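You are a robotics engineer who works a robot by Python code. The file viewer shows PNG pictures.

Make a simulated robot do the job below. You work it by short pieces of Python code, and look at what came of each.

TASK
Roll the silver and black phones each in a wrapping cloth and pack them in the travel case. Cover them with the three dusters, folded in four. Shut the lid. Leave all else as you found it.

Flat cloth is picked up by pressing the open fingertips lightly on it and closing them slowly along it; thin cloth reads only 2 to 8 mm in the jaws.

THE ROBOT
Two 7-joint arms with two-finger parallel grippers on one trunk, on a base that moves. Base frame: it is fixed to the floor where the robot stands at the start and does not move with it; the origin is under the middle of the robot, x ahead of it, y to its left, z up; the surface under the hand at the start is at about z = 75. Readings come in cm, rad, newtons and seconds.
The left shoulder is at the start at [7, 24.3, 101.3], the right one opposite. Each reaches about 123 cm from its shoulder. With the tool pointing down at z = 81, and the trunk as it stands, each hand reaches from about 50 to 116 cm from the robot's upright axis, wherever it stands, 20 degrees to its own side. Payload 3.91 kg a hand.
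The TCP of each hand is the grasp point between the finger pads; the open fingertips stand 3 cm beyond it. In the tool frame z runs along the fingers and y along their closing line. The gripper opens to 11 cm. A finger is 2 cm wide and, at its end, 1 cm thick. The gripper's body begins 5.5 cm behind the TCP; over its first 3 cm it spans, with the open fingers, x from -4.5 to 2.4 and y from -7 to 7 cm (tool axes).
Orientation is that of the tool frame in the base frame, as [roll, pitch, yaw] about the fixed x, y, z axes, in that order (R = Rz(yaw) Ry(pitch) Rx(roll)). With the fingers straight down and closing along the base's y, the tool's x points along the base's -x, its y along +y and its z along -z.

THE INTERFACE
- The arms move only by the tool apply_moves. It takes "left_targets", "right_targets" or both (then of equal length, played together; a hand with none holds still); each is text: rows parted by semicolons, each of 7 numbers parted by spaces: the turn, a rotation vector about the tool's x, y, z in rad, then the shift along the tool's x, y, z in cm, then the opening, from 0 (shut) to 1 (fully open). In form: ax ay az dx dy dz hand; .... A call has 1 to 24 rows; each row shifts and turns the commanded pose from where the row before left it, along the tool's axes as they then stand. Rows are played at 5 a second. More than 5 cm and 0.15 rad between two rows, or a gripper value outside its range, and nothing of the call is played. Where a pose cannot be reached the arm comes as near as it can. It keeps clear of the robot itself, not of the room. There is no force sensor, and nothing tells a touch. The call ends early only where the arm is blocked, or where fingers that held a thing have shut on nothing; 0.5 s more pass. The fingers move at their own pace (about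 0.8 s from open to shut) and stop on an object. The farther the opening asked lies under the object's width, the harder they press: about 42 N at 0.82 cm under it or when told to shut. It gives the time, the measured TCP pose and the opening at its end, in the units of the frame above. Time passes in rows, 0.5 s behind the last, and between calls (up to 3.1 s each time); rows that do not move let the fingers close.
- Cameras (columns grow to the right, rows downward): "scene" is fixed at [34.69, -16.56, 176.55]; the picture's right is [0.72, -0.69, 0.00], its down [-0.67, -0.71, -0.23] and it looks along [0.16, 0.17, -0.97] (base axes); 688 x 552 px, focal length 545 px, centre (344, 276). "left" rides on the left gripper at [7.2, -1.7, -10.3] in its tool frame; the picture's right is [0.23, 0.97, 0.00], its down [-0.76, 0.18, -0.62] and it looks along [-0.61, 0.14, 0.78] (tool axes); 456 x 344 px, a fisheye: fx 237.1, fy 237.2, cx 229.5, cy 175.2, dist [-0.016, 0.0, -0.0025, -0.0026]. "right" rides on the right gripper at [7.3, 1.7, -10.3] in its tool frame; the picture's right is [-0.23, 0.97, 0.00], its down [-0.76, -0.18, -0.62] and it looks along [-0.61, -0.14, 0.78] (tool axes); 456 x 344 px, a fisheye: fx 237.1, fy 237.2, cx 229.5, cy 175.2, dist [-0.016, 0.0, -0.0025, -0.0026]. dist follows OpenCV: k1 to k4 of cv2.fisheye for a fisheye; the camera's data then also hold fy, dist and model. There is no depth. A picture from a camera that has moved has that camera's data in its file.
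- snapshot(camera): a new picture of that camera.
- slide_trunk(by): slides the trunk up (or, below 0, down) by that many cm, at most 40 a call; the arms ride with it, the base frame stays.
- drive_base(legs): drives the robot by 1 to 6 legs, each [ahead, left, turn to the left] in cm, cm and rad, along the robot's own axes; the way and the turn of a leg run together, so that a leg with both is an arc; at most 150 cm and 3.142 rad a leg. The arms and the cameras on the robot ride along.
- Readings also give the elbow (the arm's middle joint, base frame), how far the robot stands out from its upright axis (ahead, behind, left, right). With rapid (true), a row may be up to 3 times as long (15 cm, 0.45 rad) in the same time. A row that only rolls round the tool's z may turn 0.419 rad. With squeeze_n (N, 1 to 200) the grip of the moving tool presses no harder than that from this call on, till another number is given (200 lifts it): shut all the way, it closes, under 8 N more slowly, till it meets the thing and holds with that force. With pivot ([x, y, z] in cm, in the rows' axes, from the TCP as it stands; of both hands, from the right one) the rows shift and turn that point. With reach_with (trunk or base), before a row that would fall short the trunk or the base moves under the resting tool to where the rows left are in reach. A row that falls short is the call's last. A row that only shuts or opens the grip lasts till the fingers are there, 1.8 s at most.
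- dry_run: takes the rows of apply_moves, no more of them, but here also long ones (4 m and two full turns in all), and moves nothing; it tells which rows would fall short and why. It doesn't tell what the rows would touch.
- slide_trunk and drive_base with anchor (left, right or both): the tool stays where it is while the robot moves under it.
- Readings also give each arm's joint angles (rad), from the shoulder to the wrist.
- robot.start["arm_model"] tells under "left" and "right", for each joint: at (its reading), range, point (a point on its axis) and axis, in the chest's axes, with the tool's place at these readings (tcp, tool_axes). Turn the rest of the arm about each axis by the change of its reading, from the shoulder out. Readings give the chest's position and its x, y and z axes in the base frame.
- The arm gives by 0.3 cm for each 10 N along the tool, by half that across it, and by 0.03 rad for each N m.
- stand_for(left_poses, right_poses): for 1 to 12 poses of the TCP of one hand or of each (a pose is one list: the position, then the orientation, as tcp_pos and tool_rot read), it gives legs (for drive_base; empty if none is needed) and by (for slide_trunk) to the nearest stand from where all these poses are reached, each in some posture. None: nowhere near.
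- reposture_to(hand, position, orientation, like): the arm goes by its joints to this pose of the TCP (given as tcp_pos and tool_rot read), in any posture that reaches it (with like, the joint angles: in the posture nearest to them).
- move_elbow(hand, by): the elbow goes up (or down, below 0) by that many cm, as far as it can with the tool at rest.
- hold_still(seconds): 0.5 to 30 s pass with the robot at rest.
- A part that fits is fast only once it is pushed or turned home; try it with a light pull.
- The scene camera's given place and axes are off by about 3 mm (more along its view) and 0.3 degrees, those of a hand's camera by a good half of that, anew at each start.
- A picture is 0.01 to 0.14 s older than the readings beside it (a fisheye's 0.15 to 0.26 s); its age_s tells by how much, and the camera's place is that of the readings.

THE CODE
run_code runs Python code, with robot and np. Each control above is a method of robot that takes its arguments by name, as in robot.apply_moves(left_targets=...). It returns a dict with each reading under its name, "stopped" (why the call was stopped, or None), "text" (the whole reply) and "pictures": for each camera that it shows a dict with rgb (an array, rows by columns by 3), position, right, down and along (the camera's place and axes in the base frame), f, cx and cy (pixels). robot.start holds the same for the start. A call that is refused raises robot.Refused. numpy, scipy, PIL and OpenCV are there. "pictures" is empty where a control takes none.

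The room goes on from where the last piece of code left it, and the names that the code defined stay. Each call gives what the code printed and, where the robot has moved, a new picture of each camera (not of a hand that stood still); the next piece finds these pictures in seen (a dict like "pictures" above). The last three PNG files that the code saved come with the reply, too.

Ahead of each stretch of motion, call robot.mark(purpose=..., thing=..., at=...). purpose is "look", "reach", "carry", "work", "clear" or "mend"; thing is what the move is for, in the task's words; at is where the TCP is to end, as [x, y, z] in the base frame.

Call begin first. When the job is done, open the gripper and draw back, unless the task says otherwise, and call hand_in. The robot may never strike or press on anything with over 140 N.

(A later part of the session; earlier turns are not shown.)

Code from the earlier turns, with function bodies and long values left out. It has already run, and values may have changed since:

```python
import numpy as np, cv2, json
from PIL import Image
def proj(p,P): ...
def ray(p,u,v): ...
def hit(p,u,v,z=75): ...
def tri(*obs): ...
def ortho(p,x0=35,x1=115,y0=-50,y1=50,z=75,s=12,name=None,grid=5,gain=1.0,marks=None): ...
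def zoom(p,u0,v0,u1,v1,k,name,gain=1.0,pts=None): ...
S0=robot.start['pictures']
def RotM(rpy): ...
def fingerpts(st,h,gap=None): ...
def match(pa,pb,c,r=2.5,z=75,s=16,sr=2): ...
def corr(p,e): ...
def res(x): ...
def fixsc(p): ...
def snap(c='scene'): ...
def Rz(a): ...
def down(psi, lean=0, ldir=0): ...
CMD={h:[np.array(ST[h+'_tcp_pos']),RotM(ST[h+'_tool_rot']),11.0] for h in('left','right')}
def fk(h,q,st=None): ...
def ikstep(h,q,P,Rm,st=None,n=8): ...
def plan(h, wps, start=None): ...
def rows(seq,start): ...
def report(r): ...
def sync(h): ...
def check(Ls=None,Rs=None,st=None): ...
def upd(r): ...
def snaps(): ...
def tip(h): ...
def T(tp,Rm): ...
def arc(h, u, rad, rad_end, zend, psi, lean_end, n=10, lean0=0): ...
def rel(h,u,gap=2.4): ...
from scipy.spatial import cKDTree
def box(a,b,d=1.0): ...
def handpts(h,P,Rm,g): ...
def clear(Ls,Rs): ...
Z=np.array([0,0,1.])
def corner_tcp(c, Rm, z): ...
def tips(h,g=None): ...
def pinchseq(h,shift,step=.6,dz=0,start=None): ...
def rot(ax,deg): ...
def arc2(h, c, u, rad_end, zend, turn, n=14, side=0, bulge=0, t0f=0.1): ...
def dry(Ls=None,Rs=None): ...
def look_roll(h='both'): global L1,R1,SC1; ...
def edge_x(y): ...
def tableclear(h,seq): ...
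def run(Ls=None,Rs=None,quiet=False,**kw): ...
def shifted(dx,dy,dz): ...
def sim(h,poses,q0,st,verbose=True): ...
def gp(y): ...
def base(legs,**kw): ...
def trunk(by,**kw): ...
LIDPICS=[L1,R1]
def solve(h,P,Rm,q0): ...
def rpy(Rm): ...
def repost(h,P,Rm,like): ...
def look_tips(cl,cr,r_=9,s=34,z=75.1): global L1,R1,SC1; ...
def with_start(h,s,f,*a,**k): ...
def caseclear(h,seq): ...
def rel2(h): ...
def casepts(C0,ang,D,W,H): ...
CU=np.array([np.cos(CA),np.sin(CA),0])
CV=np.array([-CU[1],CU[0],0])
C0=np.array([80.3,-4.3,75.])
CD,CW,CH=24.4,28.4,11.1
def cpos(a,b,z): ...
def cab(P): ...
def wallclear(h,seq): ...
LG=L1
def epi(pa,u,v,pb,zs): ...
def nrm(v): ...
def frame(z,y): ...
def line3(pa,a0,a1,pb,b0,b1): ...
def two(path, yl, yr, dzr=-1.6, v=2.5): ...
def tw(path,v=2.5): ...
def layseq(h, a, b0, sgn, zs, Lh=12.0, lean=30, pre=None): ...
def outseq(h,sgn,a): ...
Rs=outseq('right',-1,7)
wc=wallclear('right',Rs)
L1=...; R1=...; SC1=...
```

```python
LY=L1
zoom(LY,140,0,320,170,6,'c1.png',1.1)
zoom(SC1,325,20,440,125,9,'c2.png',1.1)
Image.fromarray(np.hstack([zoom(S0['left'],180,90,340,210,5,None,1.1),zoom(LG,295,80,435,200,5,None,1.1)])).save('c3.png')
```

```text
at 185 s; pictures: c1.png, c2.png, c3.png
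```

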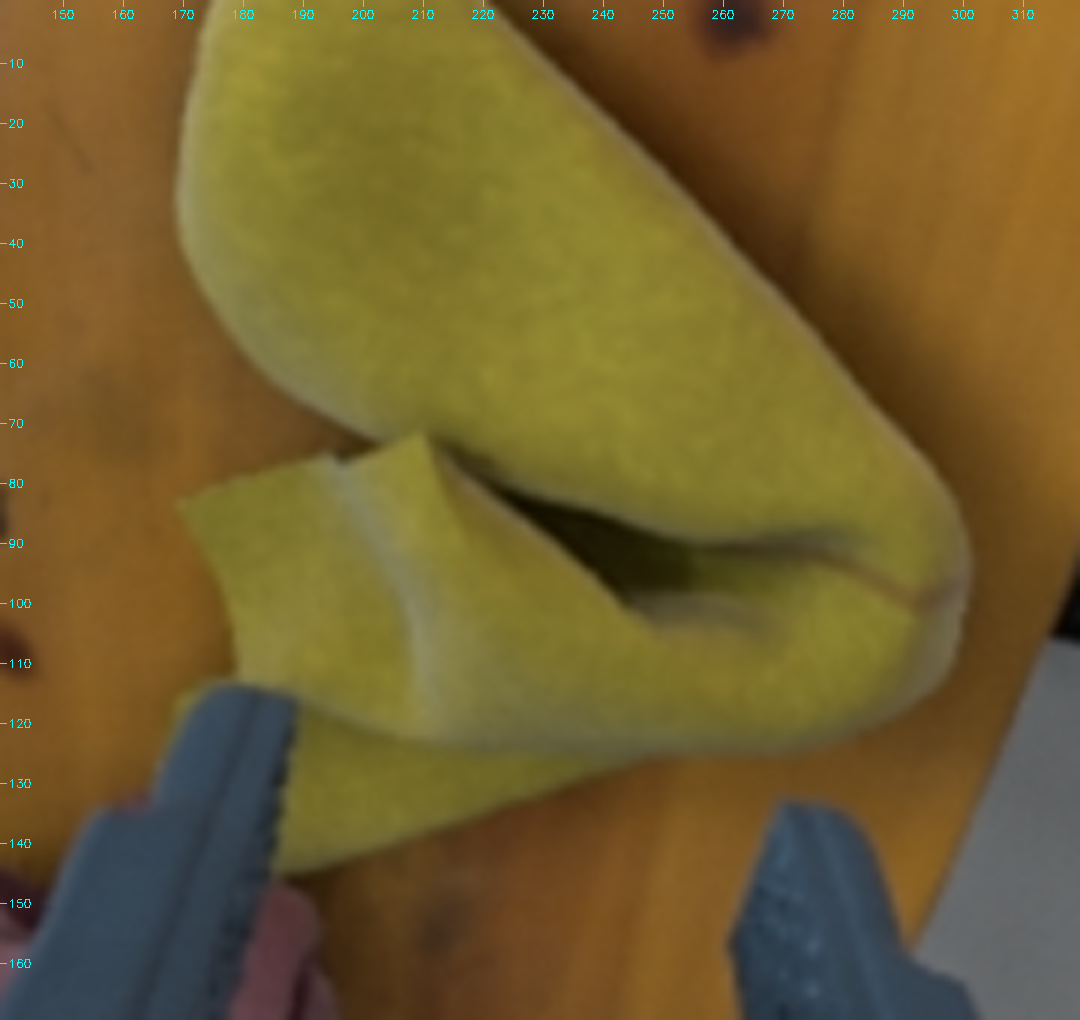

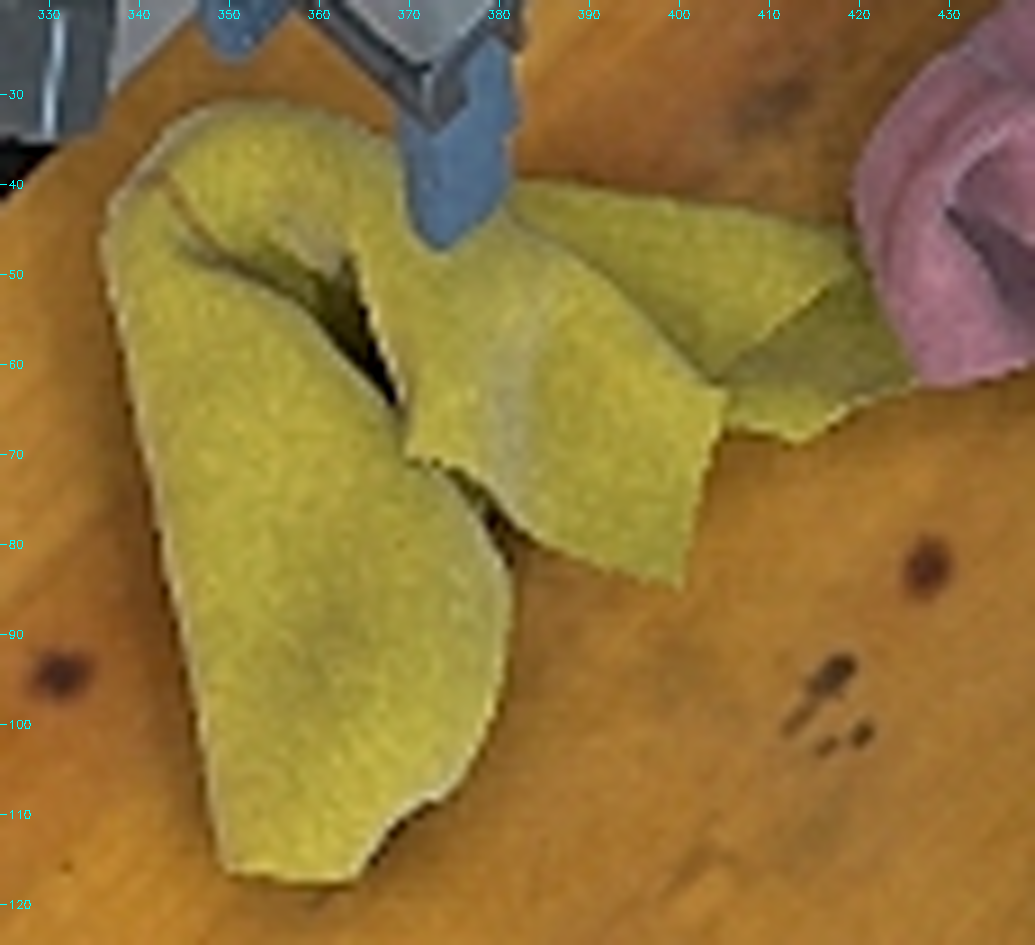

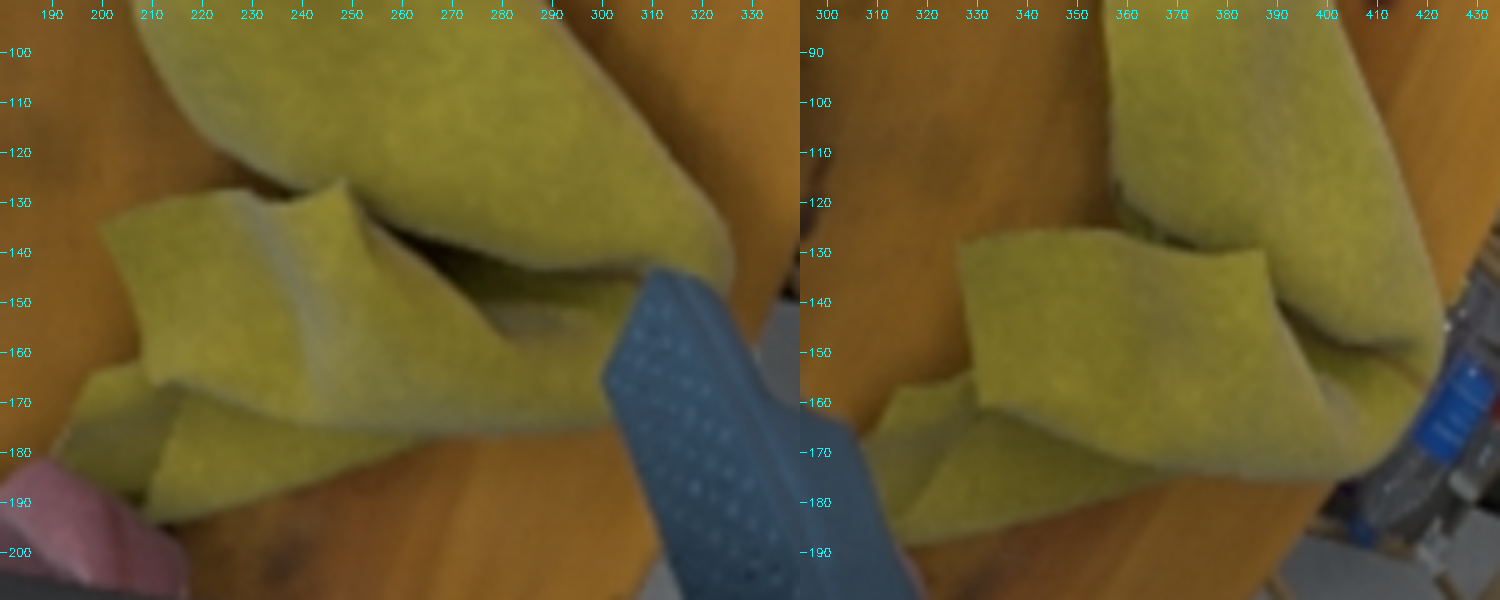

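```python
L0=S0['left']
for nm,s_,a,b,c in[('corner',(400.3,84.7),(168.8,83.5),(199.5,135),(326.3,128)),('k1',(405,63),(179.5,113),(210,165.5),(330,160.5)),('k2',(369.5,70.3),(209.8,71.3),(248,125.7),(387,129.5)),('k3',(384,80),(194,75.5),(228,127.7),(358,125.5))]:
    print(nm,tri((SC1,*s_),(LY,*a),(L0,*b),(LG,*c)))
```

```text
corner (array([87.02436101, 22.15076382, 75.06943786]), [np.float64(0.08), np.float64(0.03), np.float64(0.02), np.float64(0.1)])
k1 (array([90.274766  , 24.20275047, 76.64357358]), [np.float64(0.21), np.float64(0.24), np.float64(0.08), np.float64(0.23)])
k2 (array([82.58061874, 26.92639679, 79.40734076]), [np.float64(0.12), np.float64(0.04), np.float64(0.19), np.float64(0.26)])
k3 (array([84.72640898, 25.12594092, 76.28270043]), [np.float64(0.34), np.float64(0.07), np.float64(0.11), np.float64(0.21)])
at 185 s; pictures: none, as the robot has not moved
```

```python
Rp=down(-142.4,25,37.6);E1=np.array([-.61,.79,0]);E2=np.array([.79,.61,0])
pa=corner_tcp([85.85,24.97],Rp,75.2)
robot.mark(purpose='reach',thing='corner of the yellow duster',at=pa.round(1).tolist())
Ls=plan('left',[(pa+Z*5.2,Rp,4.1,3)])
Rs=plan('right',[([88,-27,99],down(60,25,70),5,3,8)])
clear(Ls,Rs);check(Ls,Rs);wc=wallclear('right',Rs);print(wc,wallclear('left',Ls))
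if wc>1 and dry(Ls,Rs):
    r=run(Ls,Rs,squeeze_n=30);SC1,L1,R1=snaps()
    a=ortho(L1,78,96,15,33,z=75.2,s=36,marks=tips('left'),gain=1.2);b=zoom(L1,140,50,320,212,4,None,1.2)
    Image.fromarray(np.hstack([a,b])).save('c1.png');zoom(R1,90,0,380,220,4,'c2.png',1.9)
```

```text
hand-hand 34.9 at 0 of 18 min z [80.38 93.23]
left 18 margin [1.29 1.07 0.27 0.72 1.52 0.84 1.84] end [ 1.68  0.67 -2.3   1.72  1.04 -1.02 -1.16] elbow [ 56.  52. 132.]
right 8 margin [1.33 0.99 0.64 0.84 1.12 0.82 2.37] end [ 1.55  0.87 -1.79  1.68  1.74 -0.94 -0.33] elbow [ 49. -67. 128.]
8.82 19.19
every row is in reach
t 189.7 stop None
 l [85.68, 24.74, 83.28] err [ 0.15  0.02 -0.24] 0.002 gap 4.14 q [1.59, 0.74, -2.15, 1.74, 0.98, -1.11, -1.21] elb [53.4, 54.0, 128.2]
 r [88.2, -26.95, 99.01] err [0.2  0.05 0.01] 0.004 gap 5.02 q [1.56, 0.88, -1.79, 1.7, 1.73, -0.94, -0.3] elb [48.5, -67.7, 128.4]
at 190 s; pictures: scene, right, left, c1.png, c2.png
```

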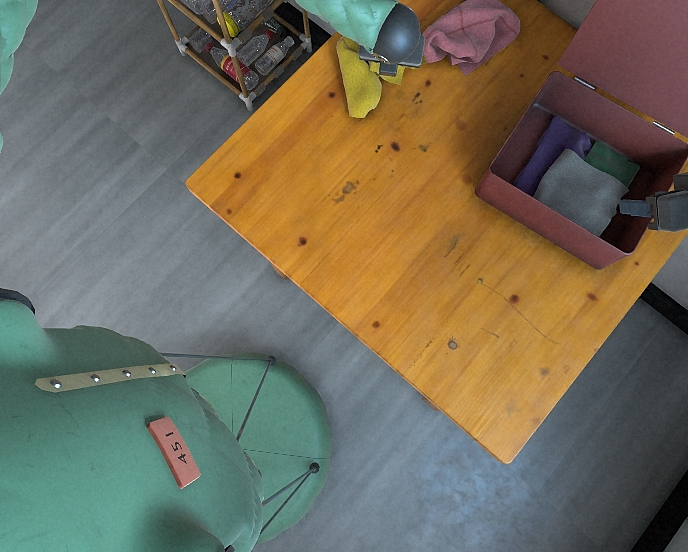

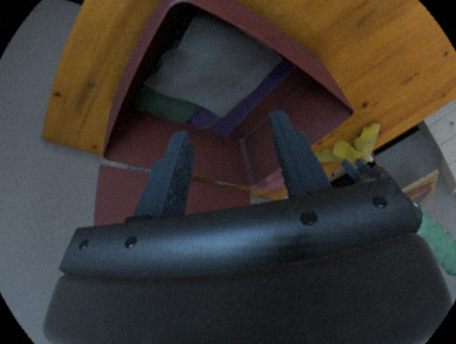

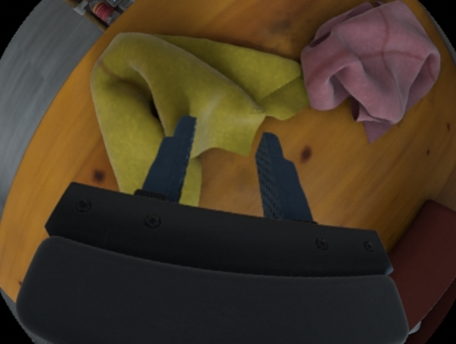

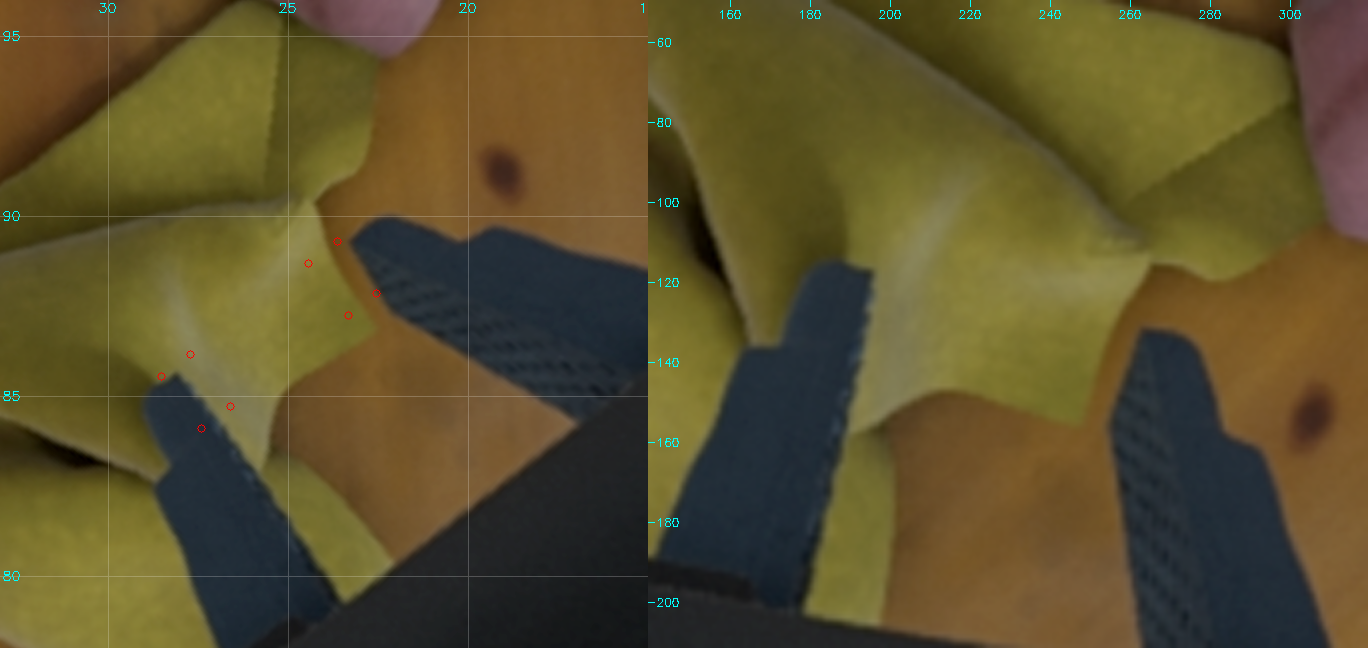

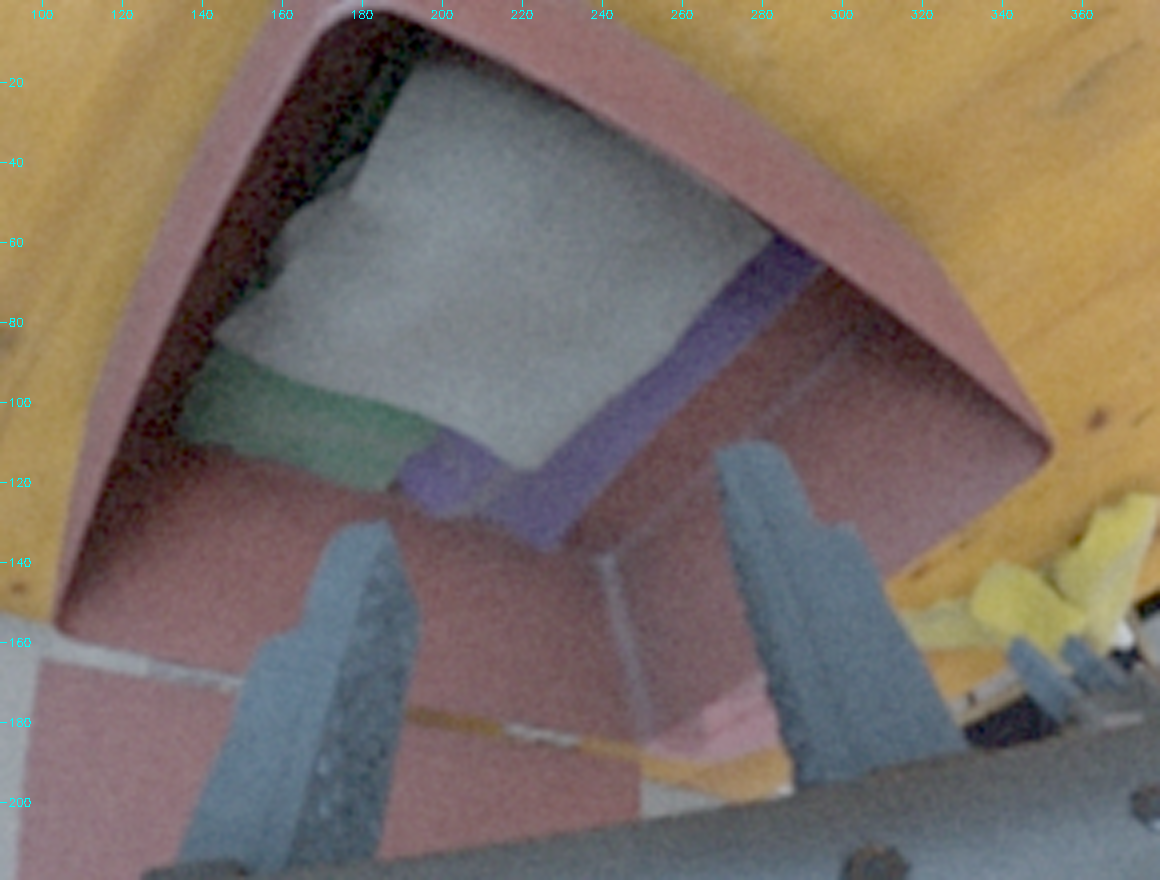

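```python
Ls=plan('left',[(pa+Z*.9,None,None,1.6)]);r=run(Ls,None);L1=snap('left')
a=ortho(L1,78,96,15,33,z=75.2,s=36,marks=tips('left'),gain=1.2);b=zoom(L1,140,50,320,212,4,None,1.2)
Image.fromarray(np.hstack([a,b])).save('c1.png')
```

```text
t 190.7 stop None
 l [85.64, 24.8, 79.0] err [ 0.11  0.08 -0.22] 0.002 gap 4.14 q [1.53, 0.71, -2.15, 1.7, 0.94, -1.08, -1.18] elb [54.0, 53.1, 125.6]
 r [88.2, -26.92, 99.0] err [0.2  0.08 0.  ] 0.004 gap 5.02 q [1.57, 0.88, -1.79, 1.7, 1.73, -0.94, -0.3] elb [48.5, -67.7, 128.5]
at 191 s; pictures: scene, left, c1.png
```

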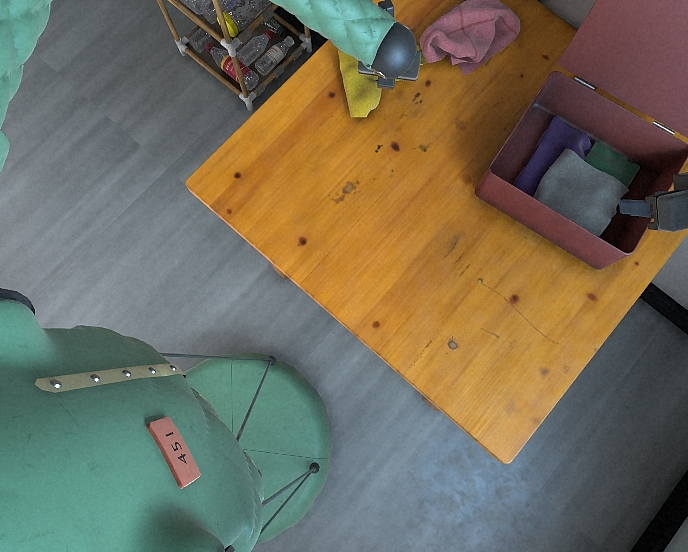

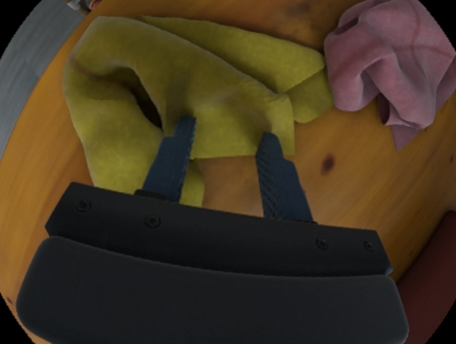

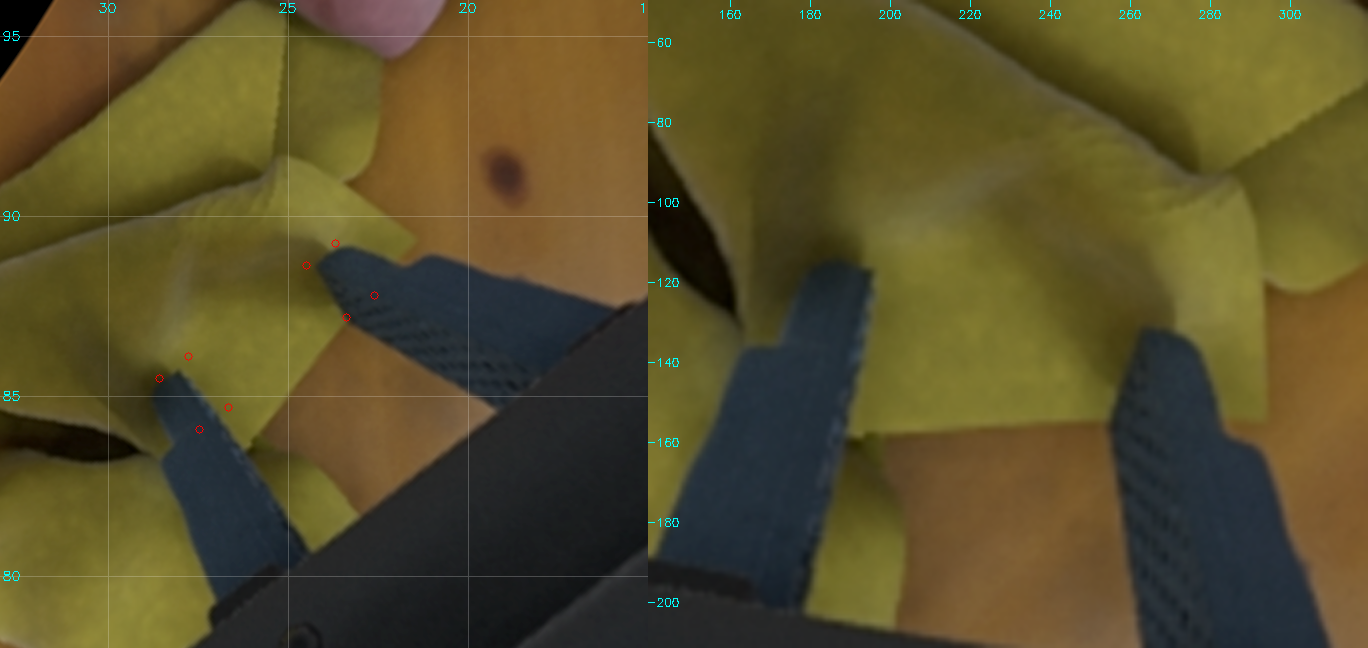

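```python
Rp=down(-131,25,49);E1=np.array([-.755,.656,0]);E2=np.array([.656,.755,0])
pa=corner_tcp([87.45,23.9],Rp,75.2)
Ls=plan('left',[(CMD['left'][0]+Z*1.3+[.3,-.2,0],None,None,2),(pa+Z*1.9,Rp,None,2),(pa+Z*.8,None,None,2)]);r=run(Ls,None);L1=snap('left')
a=ortho(L1,78,96,15,33,z=75.2,s=36,marks=tips('left'),gain=1.2);b=zoom(L1,140,50,320,212,4,None,1.2)
Image.fromarray(np.hstack([a,b])).save('c1.png')
```

```text
t 192.2 stop None
 l [87.27, 23.62, 78.91] err [ 0.09  0.03 -0.21] 0.003 gap 4.14 q [1.52, 0.66, -2.13, 1.63, 1.01, -1.16, -1.05] elb [55.7, 50.6, 124.9]
 r [88.18, -26.91, 99.01] err [0.18 0.09 0.01] 0.004 gap 5.02 q [1.57, 0.88, -1.79, 1.7, 1.73, -0.94, -0.3] elb [48.5, -67.7, 128.3]
at 192 s; pictures: scene, left, c1.png
```

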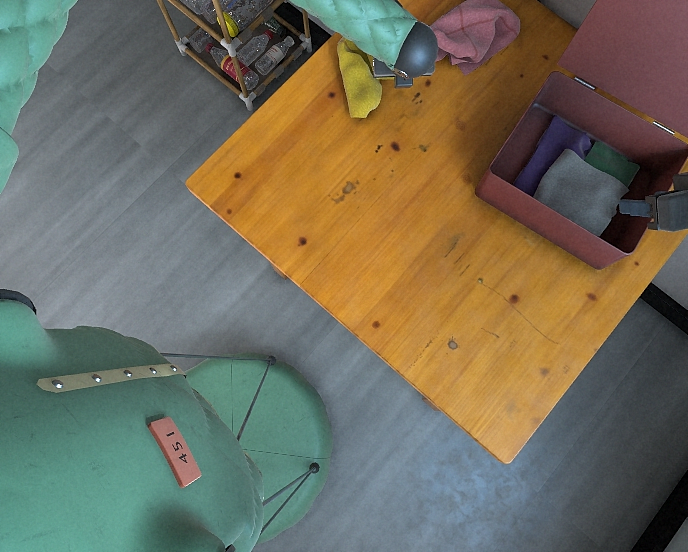

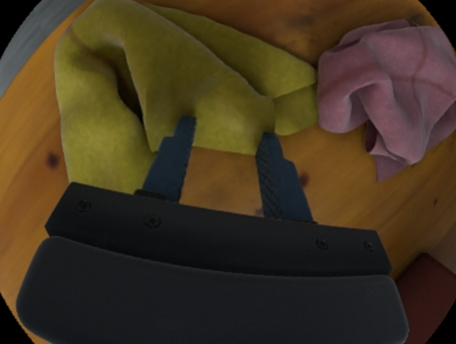

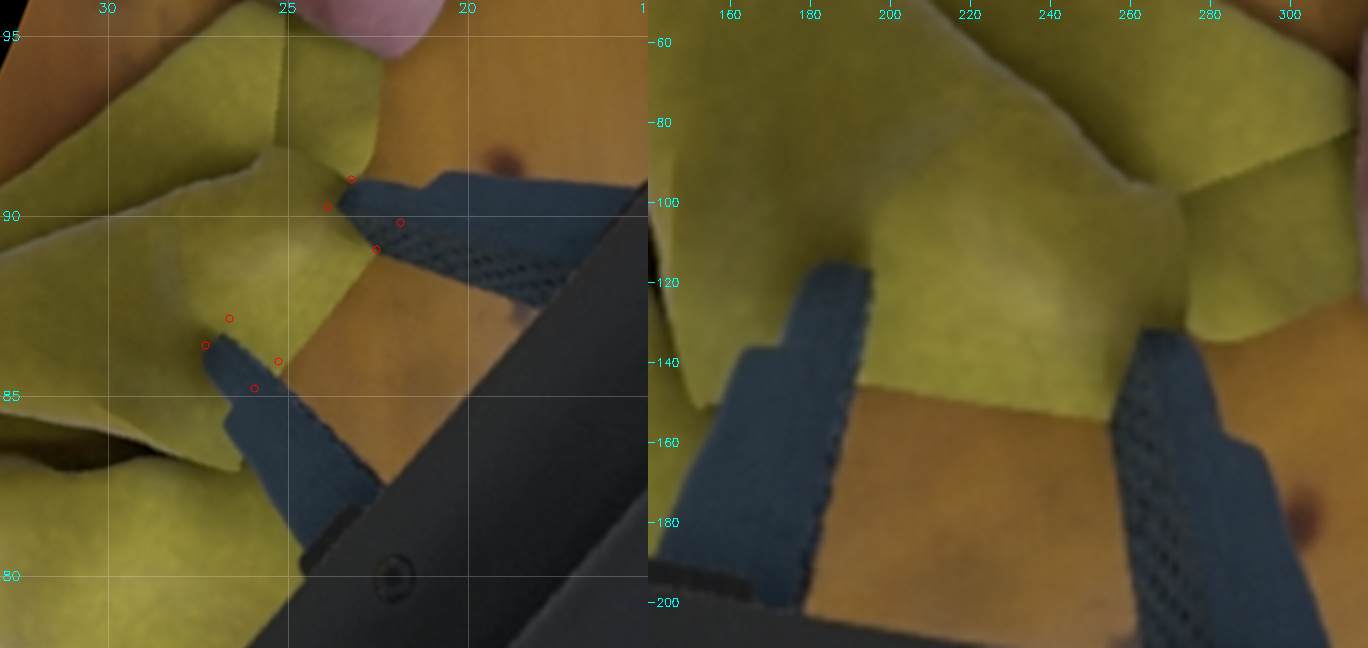

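```python
Rp=down(-131,4,49)
pa=corner_tcp([87.5,24.0],Rp,75.2)+Z*.0
Ls=plan('left',[(pa+Z*.3,Rp,None,2,3),(pa-Z*.02,None,None,1),(None,None,None)]);r=run(Ls,None)
robot.mark(purpose='work',thing='lift the yellow duster by a corner so that it hangs open',at=[66,9,118])
r=run(pinchseq('left',E1*1.2),None);L1=snap('left');zoom(L1,100,20,360,212,4,'c1.png',1.3)
```

```text
t 193.3 stop None
 l [88.18, 24.58, 78.44] err [0.2  0.02 0.2 ] 0.009 gap 4.14 q [1.46, 0.7, -2.01, 1.48, 1.44, -1.06, -1.43] elb [54.1, 52.5, 123.2]
 r [88.12, -26.9, 99.0] err [0.12 0.1  0.  ] 0.004 gap 5.02 q [1.56, 0.87, -1.79, 1.7, 1.72, -0.94, -0.3] elb [48.6, -67.6, 128.5]
t 195.1 stop None
 l [87.34, 25.34, 78.36] err [ 0.26 -0.    0.12] 0.004 gap 0.24 q [1.46, 0.73, -2.01, 1.51, 1.42, -1.05, -1.42] elb [53.3, 53.5, 123.2]
 r [88.19, -26.9, 98.99] err [ 0.19  0.1  -0.01] 0.004 gap 5.02 q [1.56, 0.87, -1.79, 1.7, 1.73, -0.94, -0.3] elb [48.6, -67.6, 128.5]
at 195 s; pictures: scene, left, c1.png
```

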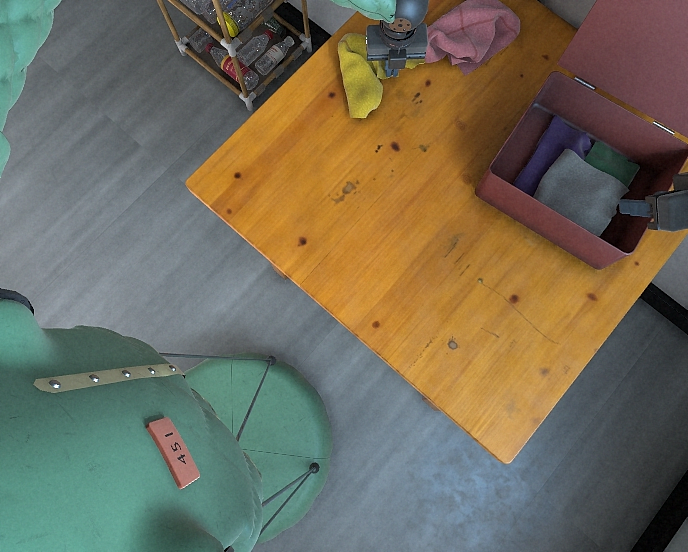

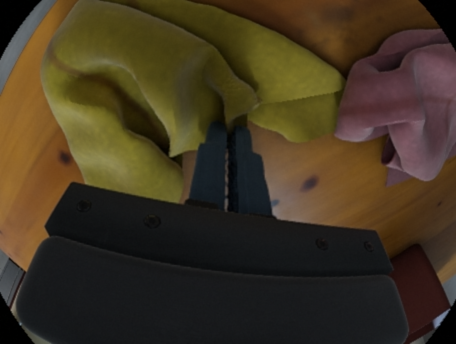

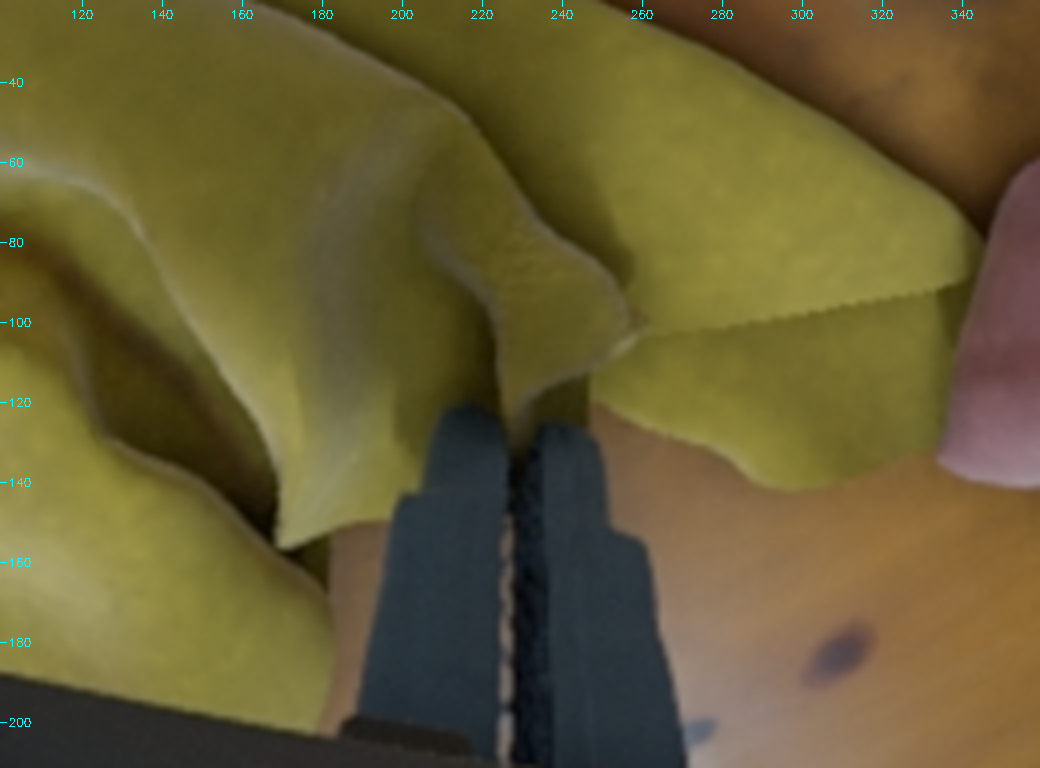

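```python
Ls=plan('left',[([86,25.5,85],down(-115,0,0),0,2.5),([79,22,102],down(-60,8,0),0,3),([67,9,118],down(0,33,0),0,3)])
Rs=plan('right',[([64,-18,101],down(78,50,78),6,4,len(Ls)-4)])
clear(Ls,Rs);check(Ls,Rs)
if dry(Ls,Rs):
    r=run(Ls,Rs);r=robot.hold_still(seconds=1.0)
    SC1,L1,R1=snaps()
    zoom(SC1,260,0,480,240,4,'c1.png',1.2)
    Image.fromarray(cv2.rotate(zoom(R1,100,0,380,220,4,None,1.4),cv2.ROTATE_180)).save('c2.png')
```

```text
hand-hand 25.6 at 17 of 18 min z [77.45 95.76]
left 18 margin [1.16 1.14 0.57 0.15 1.34 0.56 1.45] end [ 1.81  0.85 -1.72  2.36  1.12 -1.45  1.55] elbow [ 49.  58. 138.]
right 14 margin [1.42 1.29 0.78 0.28 1.13 1.1  2.59] end [ 1.41  1.11 -1.76  2.24  1.62 -0.52 -0.41] elbow [ 38. -75. 125.]
every row is in reach
t 199.3 stop None
 l [67.15, 9.08, 117.76] err [ 0.15  0.08 -0.24] 0.004 gap 0.26 q [1.82, 0.86, -1.73, 2.37, 1.12, -1.45, 1.56] elb [48.3, 58.5, 138.3]
 r [64.21, -17.96, 101.02] err [0.21 0.04 0.02] 0.005 gap 5.92 q [1.42, 1.12, -1.75, 2.25, 1.62, -0.52, -0.4] elb [37.7, -75.4, 124.6]
at 202 s; pictures: scene, right, left, c1.png, c2.png
```

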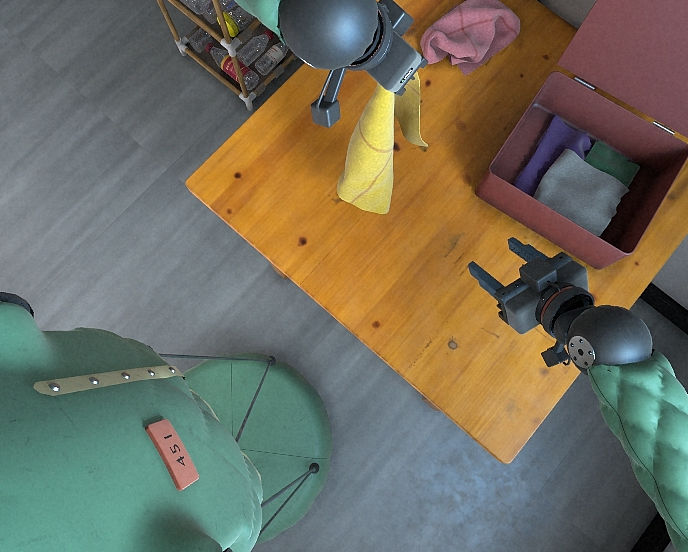

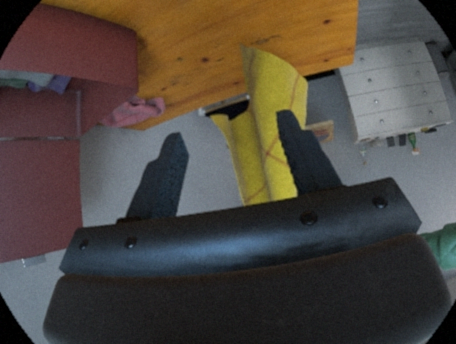

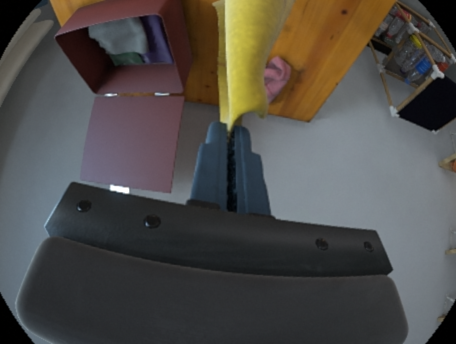

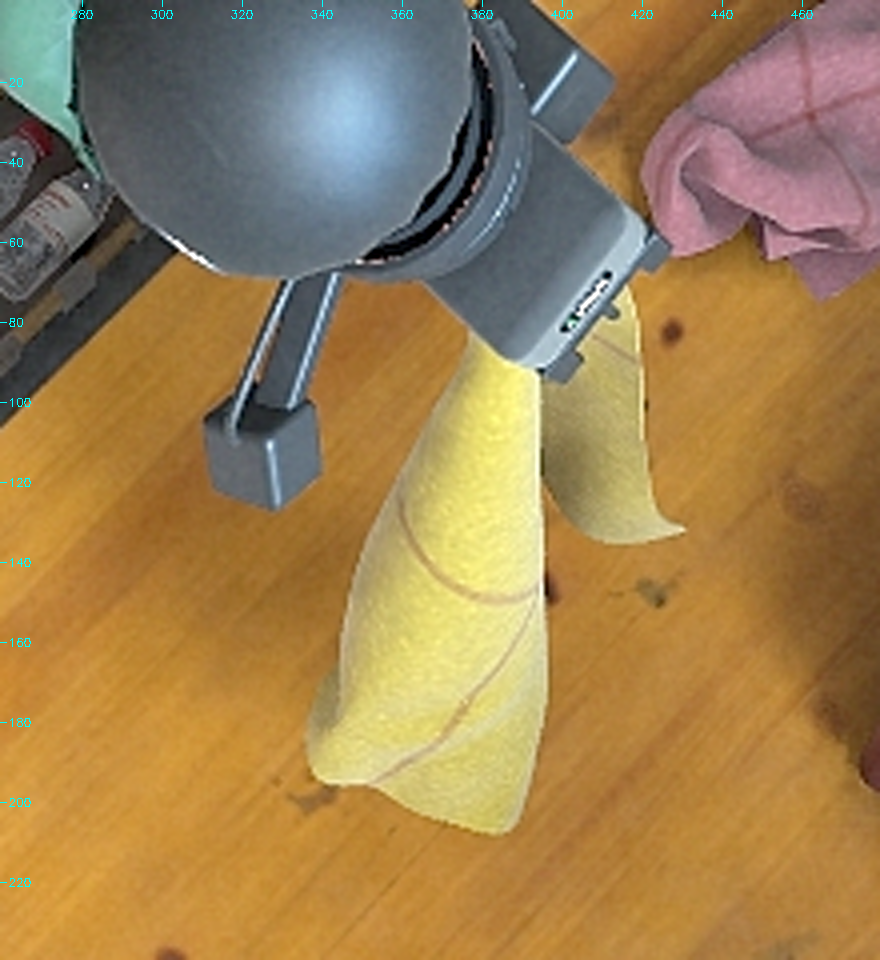

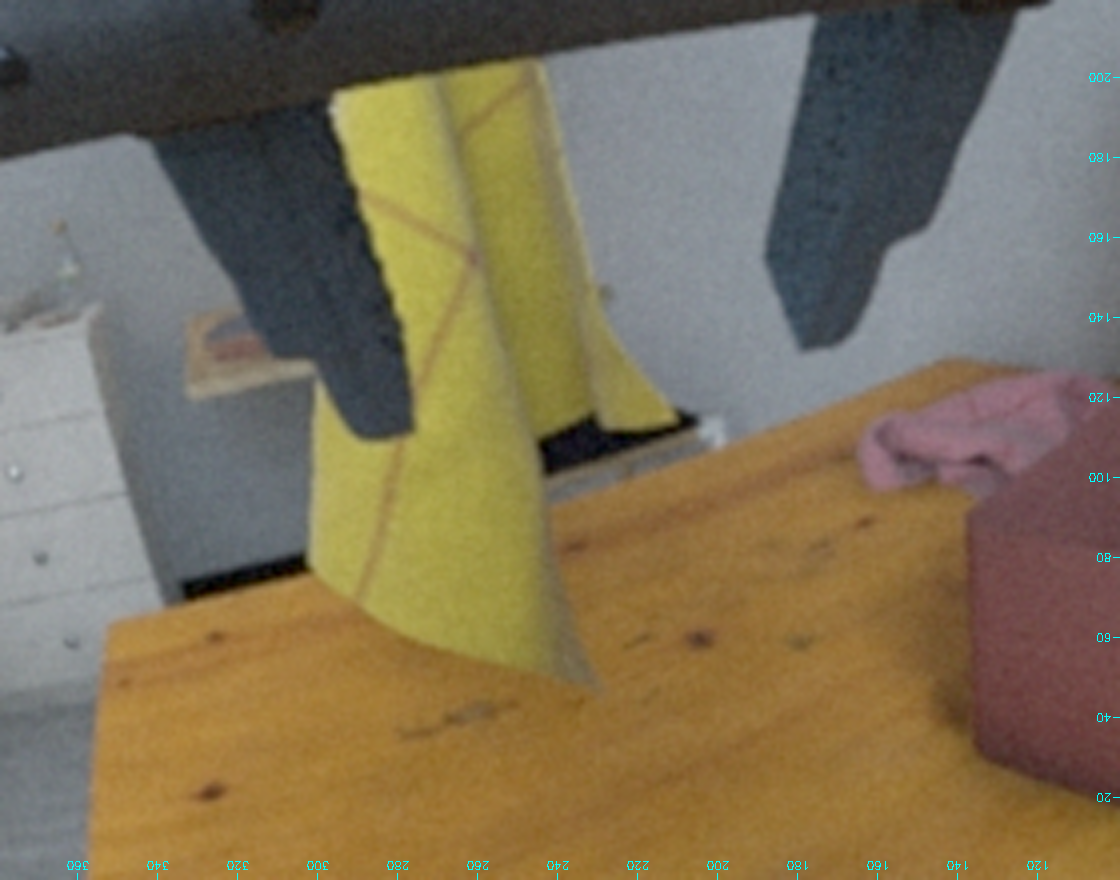

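```python
LIDPICS+=[L1,R1]
print(tip('left'))
SC1,L1,R1=snaps()
Image.fromarray(np.hstack([zoom(SC1,385,85,445,150,12,None,1.1),cv2.rotate(zoom(R1,195,100,255,165,12,None,1.3),cv2.ROTATE_180)])).save('c1.png')
B,er=tri((SC1,430.3,131.7),(R1,209.3,114));print(B,er,np.linalg.norm(B-tip('left')))
zs=np.arange(88,98,1.)
for u,v in[(423,126),(420.5,110),(420,135),(410,135),(402,131)]:
    print((u,v),[(int(z),)+tuple(q.round().astype(int).tolist()) for z,q in zip(zs,epi(SC1,u,v,R1,zs))])
```

```text
[ 68.63391711   9.         115.4839883 ]
[75.82143195  6.61968476 89.71657093] [np.float64(0.82), np.float64(0.82)] 26.856769496331307
(423, 126) [(88, 201, 112), (89, 204, 116), (90, 206, 120), (91, 209, 125), (92, 211, 129), (93, 214, 134), (94, 217, 138), (95, 220, 143), (96, 223, 148), (97, 226, 153)]
(420.5, 110) [(88, 198, 118), (89, 201, 121), (90, 203, 125), (91, 205, 129), (92, 208, 134), (93, 211, 138), (94, 213, 142), (95, 216, 147), (96, 219, 151), (97, 222, 156)]
(420, 135) [(88, 207, 109), (89, 209, 113), (90, 212, 117), (91, 215, 122), (92, 218, 126), (93, 220, 131), (94, 223, 136), (95, 226, 141), (96, 230, 146), (97, 233, 151)]
(410, 135) [(88, 216, 108), (89, 218, 113), (90, 221, 117), (91, 224, 121), (92, 227, 126), (93, 229, 130), (94, 232, 135), (95, 235, 140), (96, 238, 145), (97, 242, 150)]
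(402, 131) [(88, 221, 110), (89, 224, 114), (90, 226, 118), (91, 229, 122), (92, 232, 126), (93, 235, 131), (94, 237, 135), (95, 240, 140), (96, 243, 145), (97, 247, 150)]
at 206 s; pictures: c1.png
```

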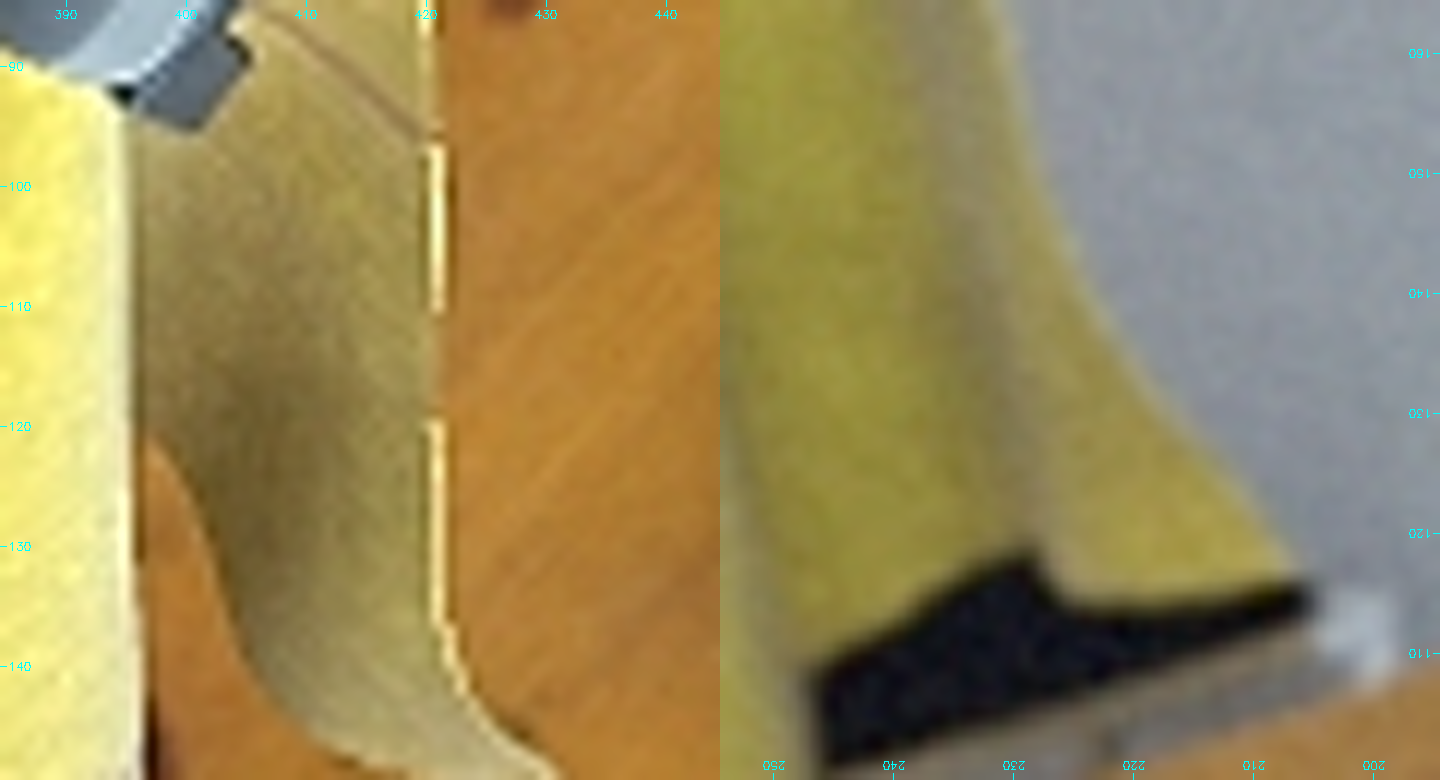

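```python
SC1,L1,R1=snaps()
Image.fromarray(np.hstack([zoom(SC1,385,95,445,160,12,None,1.1),cv2.rotate(zoom(R1,195,100,255,165,12,None,1.3),cv2.ROTATE_180)])).save('c1.png')
```

```text
at 207 s; pictures: c1.png
```

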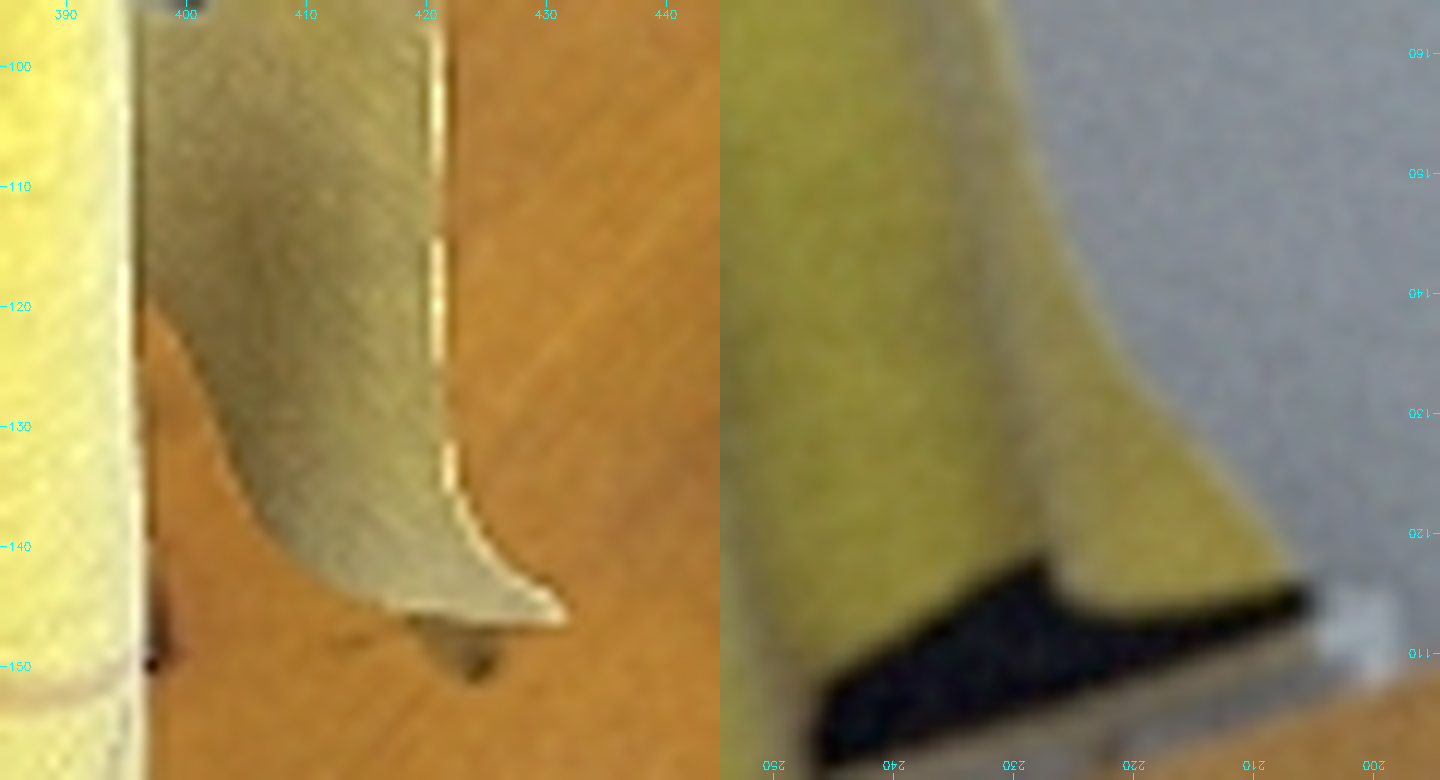

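```python
B,er=tri((SC1,431.7,146),(R1,205.8,116));print(B,er,np.linalg.norm(B-tip('left')))
def curve_match(pa,pts,pb,poly,z0=80,z1=115):
    poly=np.array(poly,float);P=np.vstack([np.linspace(poly[i],poly[i+1],30) for i in range(len(poly)-1)]);o=[]
    for u,v in pts:
        zs=np.arange(z0,z1,.05);e=epi(pa,u,v,pb,zs);d,_=cKDTree(P).query(e);i=d.argmin();o.append(hit(pa,u,v,zs[i]));print((u,v),o[-1].round(1),round(d[i],1))
    return np.array(o)
EA=curve_match(SC1,[(427,142.5),(423,137),(421.3,128),(421.3,115),(421.3,100)],R1,[(205.8,116),(212,125),(219,133),(224,141),(228,151),(231,164),(236,180),(243,203)])
EC=curve_match(SC1,[(425,146.3),(418,145.5),(411,142.7),(405,136)],R1,[(205.8,116),(214,114),(221,113),(226,115),(228,118.5)])
```

```text
[74.66499445  4.26707573 90.43201824] [np.float64(0.04), np.float64(0.04)] 26.19877229439322
(427, 142.5) [72.2  4.  95.3] 0.2
(423, 137) [72.6  5.2 95. ] 0.8
(421.3, 128) [76.   8.  89.8] 0.1
(421.3, 115) [ 72.5   6.5 100.5] 0.1
(421.3, 100) [ 72.1   7.  104.6] 0.1
(425, 146.3) [73.8  5.1 90.2] 0.1
(418, 145.5) [73.2  6.1 90. ] 0.1
(411, 142.7) [72.7  7.3 90. ] 0.1
(405, 136) [73.   9.  89.6] 0.1
at 207 s; pictures: none, as the robot has not moved
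```

```python
zt=nrm([.03,.94,-.36]);Rg=frame(zt,[-.98,0,-.18]);tg=np.array([73.3,7.3,90.55])-[.18,.05,0]
robot.mark(purpose='reach',thing='second corner of the yellow duster',at=T(tg,Rg).round(1).tolist())
Rs=plan('right',[(T(tg,Rg)-zt*7,Rg,5.2,3.5),(T(tg,Rg)-zt*4,None,None,2)])
clear(None,Rs);check(None,Rs);wc=wallclear('right',Rs);print(wc)
if wc>1 and dry(None,Rs):
    r=run(None,Rs);SC2,L2,R2=snaps()
    a=cv2.rotate(zoom(R2,130,30,330,220,4.5,None,1.3,[B]),cv2.ROTATE_180);b=zoom(SC2,380,50,490,221,5,None,1.2,[B])
    Image.fromarray(np.hstack([a[:855],b[:855]])).save('c1.png')
```

```text
hand-hand 19.5 at 7 of 8 min z [114.94  86.5 ]
right 8 margin [1.59 1.11 0.82 0.33 0.75 1.53 1.73] end [ 1.05  0.7  -1.48  1.85  2.09 -0.44 -1.24] elbow [ 49. -61. 108.]
7.32
every row is in reach
t 209.5 stop None
 l [67.16, 9.23, 117.72] err [ 0.16  0.23 -0.28] 0.005 gap 0.26 q [1.83, 0.86, -1.73, 2.38, 1.12, -1.45, 1.56] elb [48.3, 58.5, 138.3]
 r [73.06, 0.91, 92.98] err [ 0.15  0.19 -0.07] 0.004 gap 5.32 q [1.05, 0.71, -1.47, 1.87, 2.06, -0.44, -1.22] elb [48.9, -60.9, 107.9]
at 210 s; pictures: scene, right, c1.png
```

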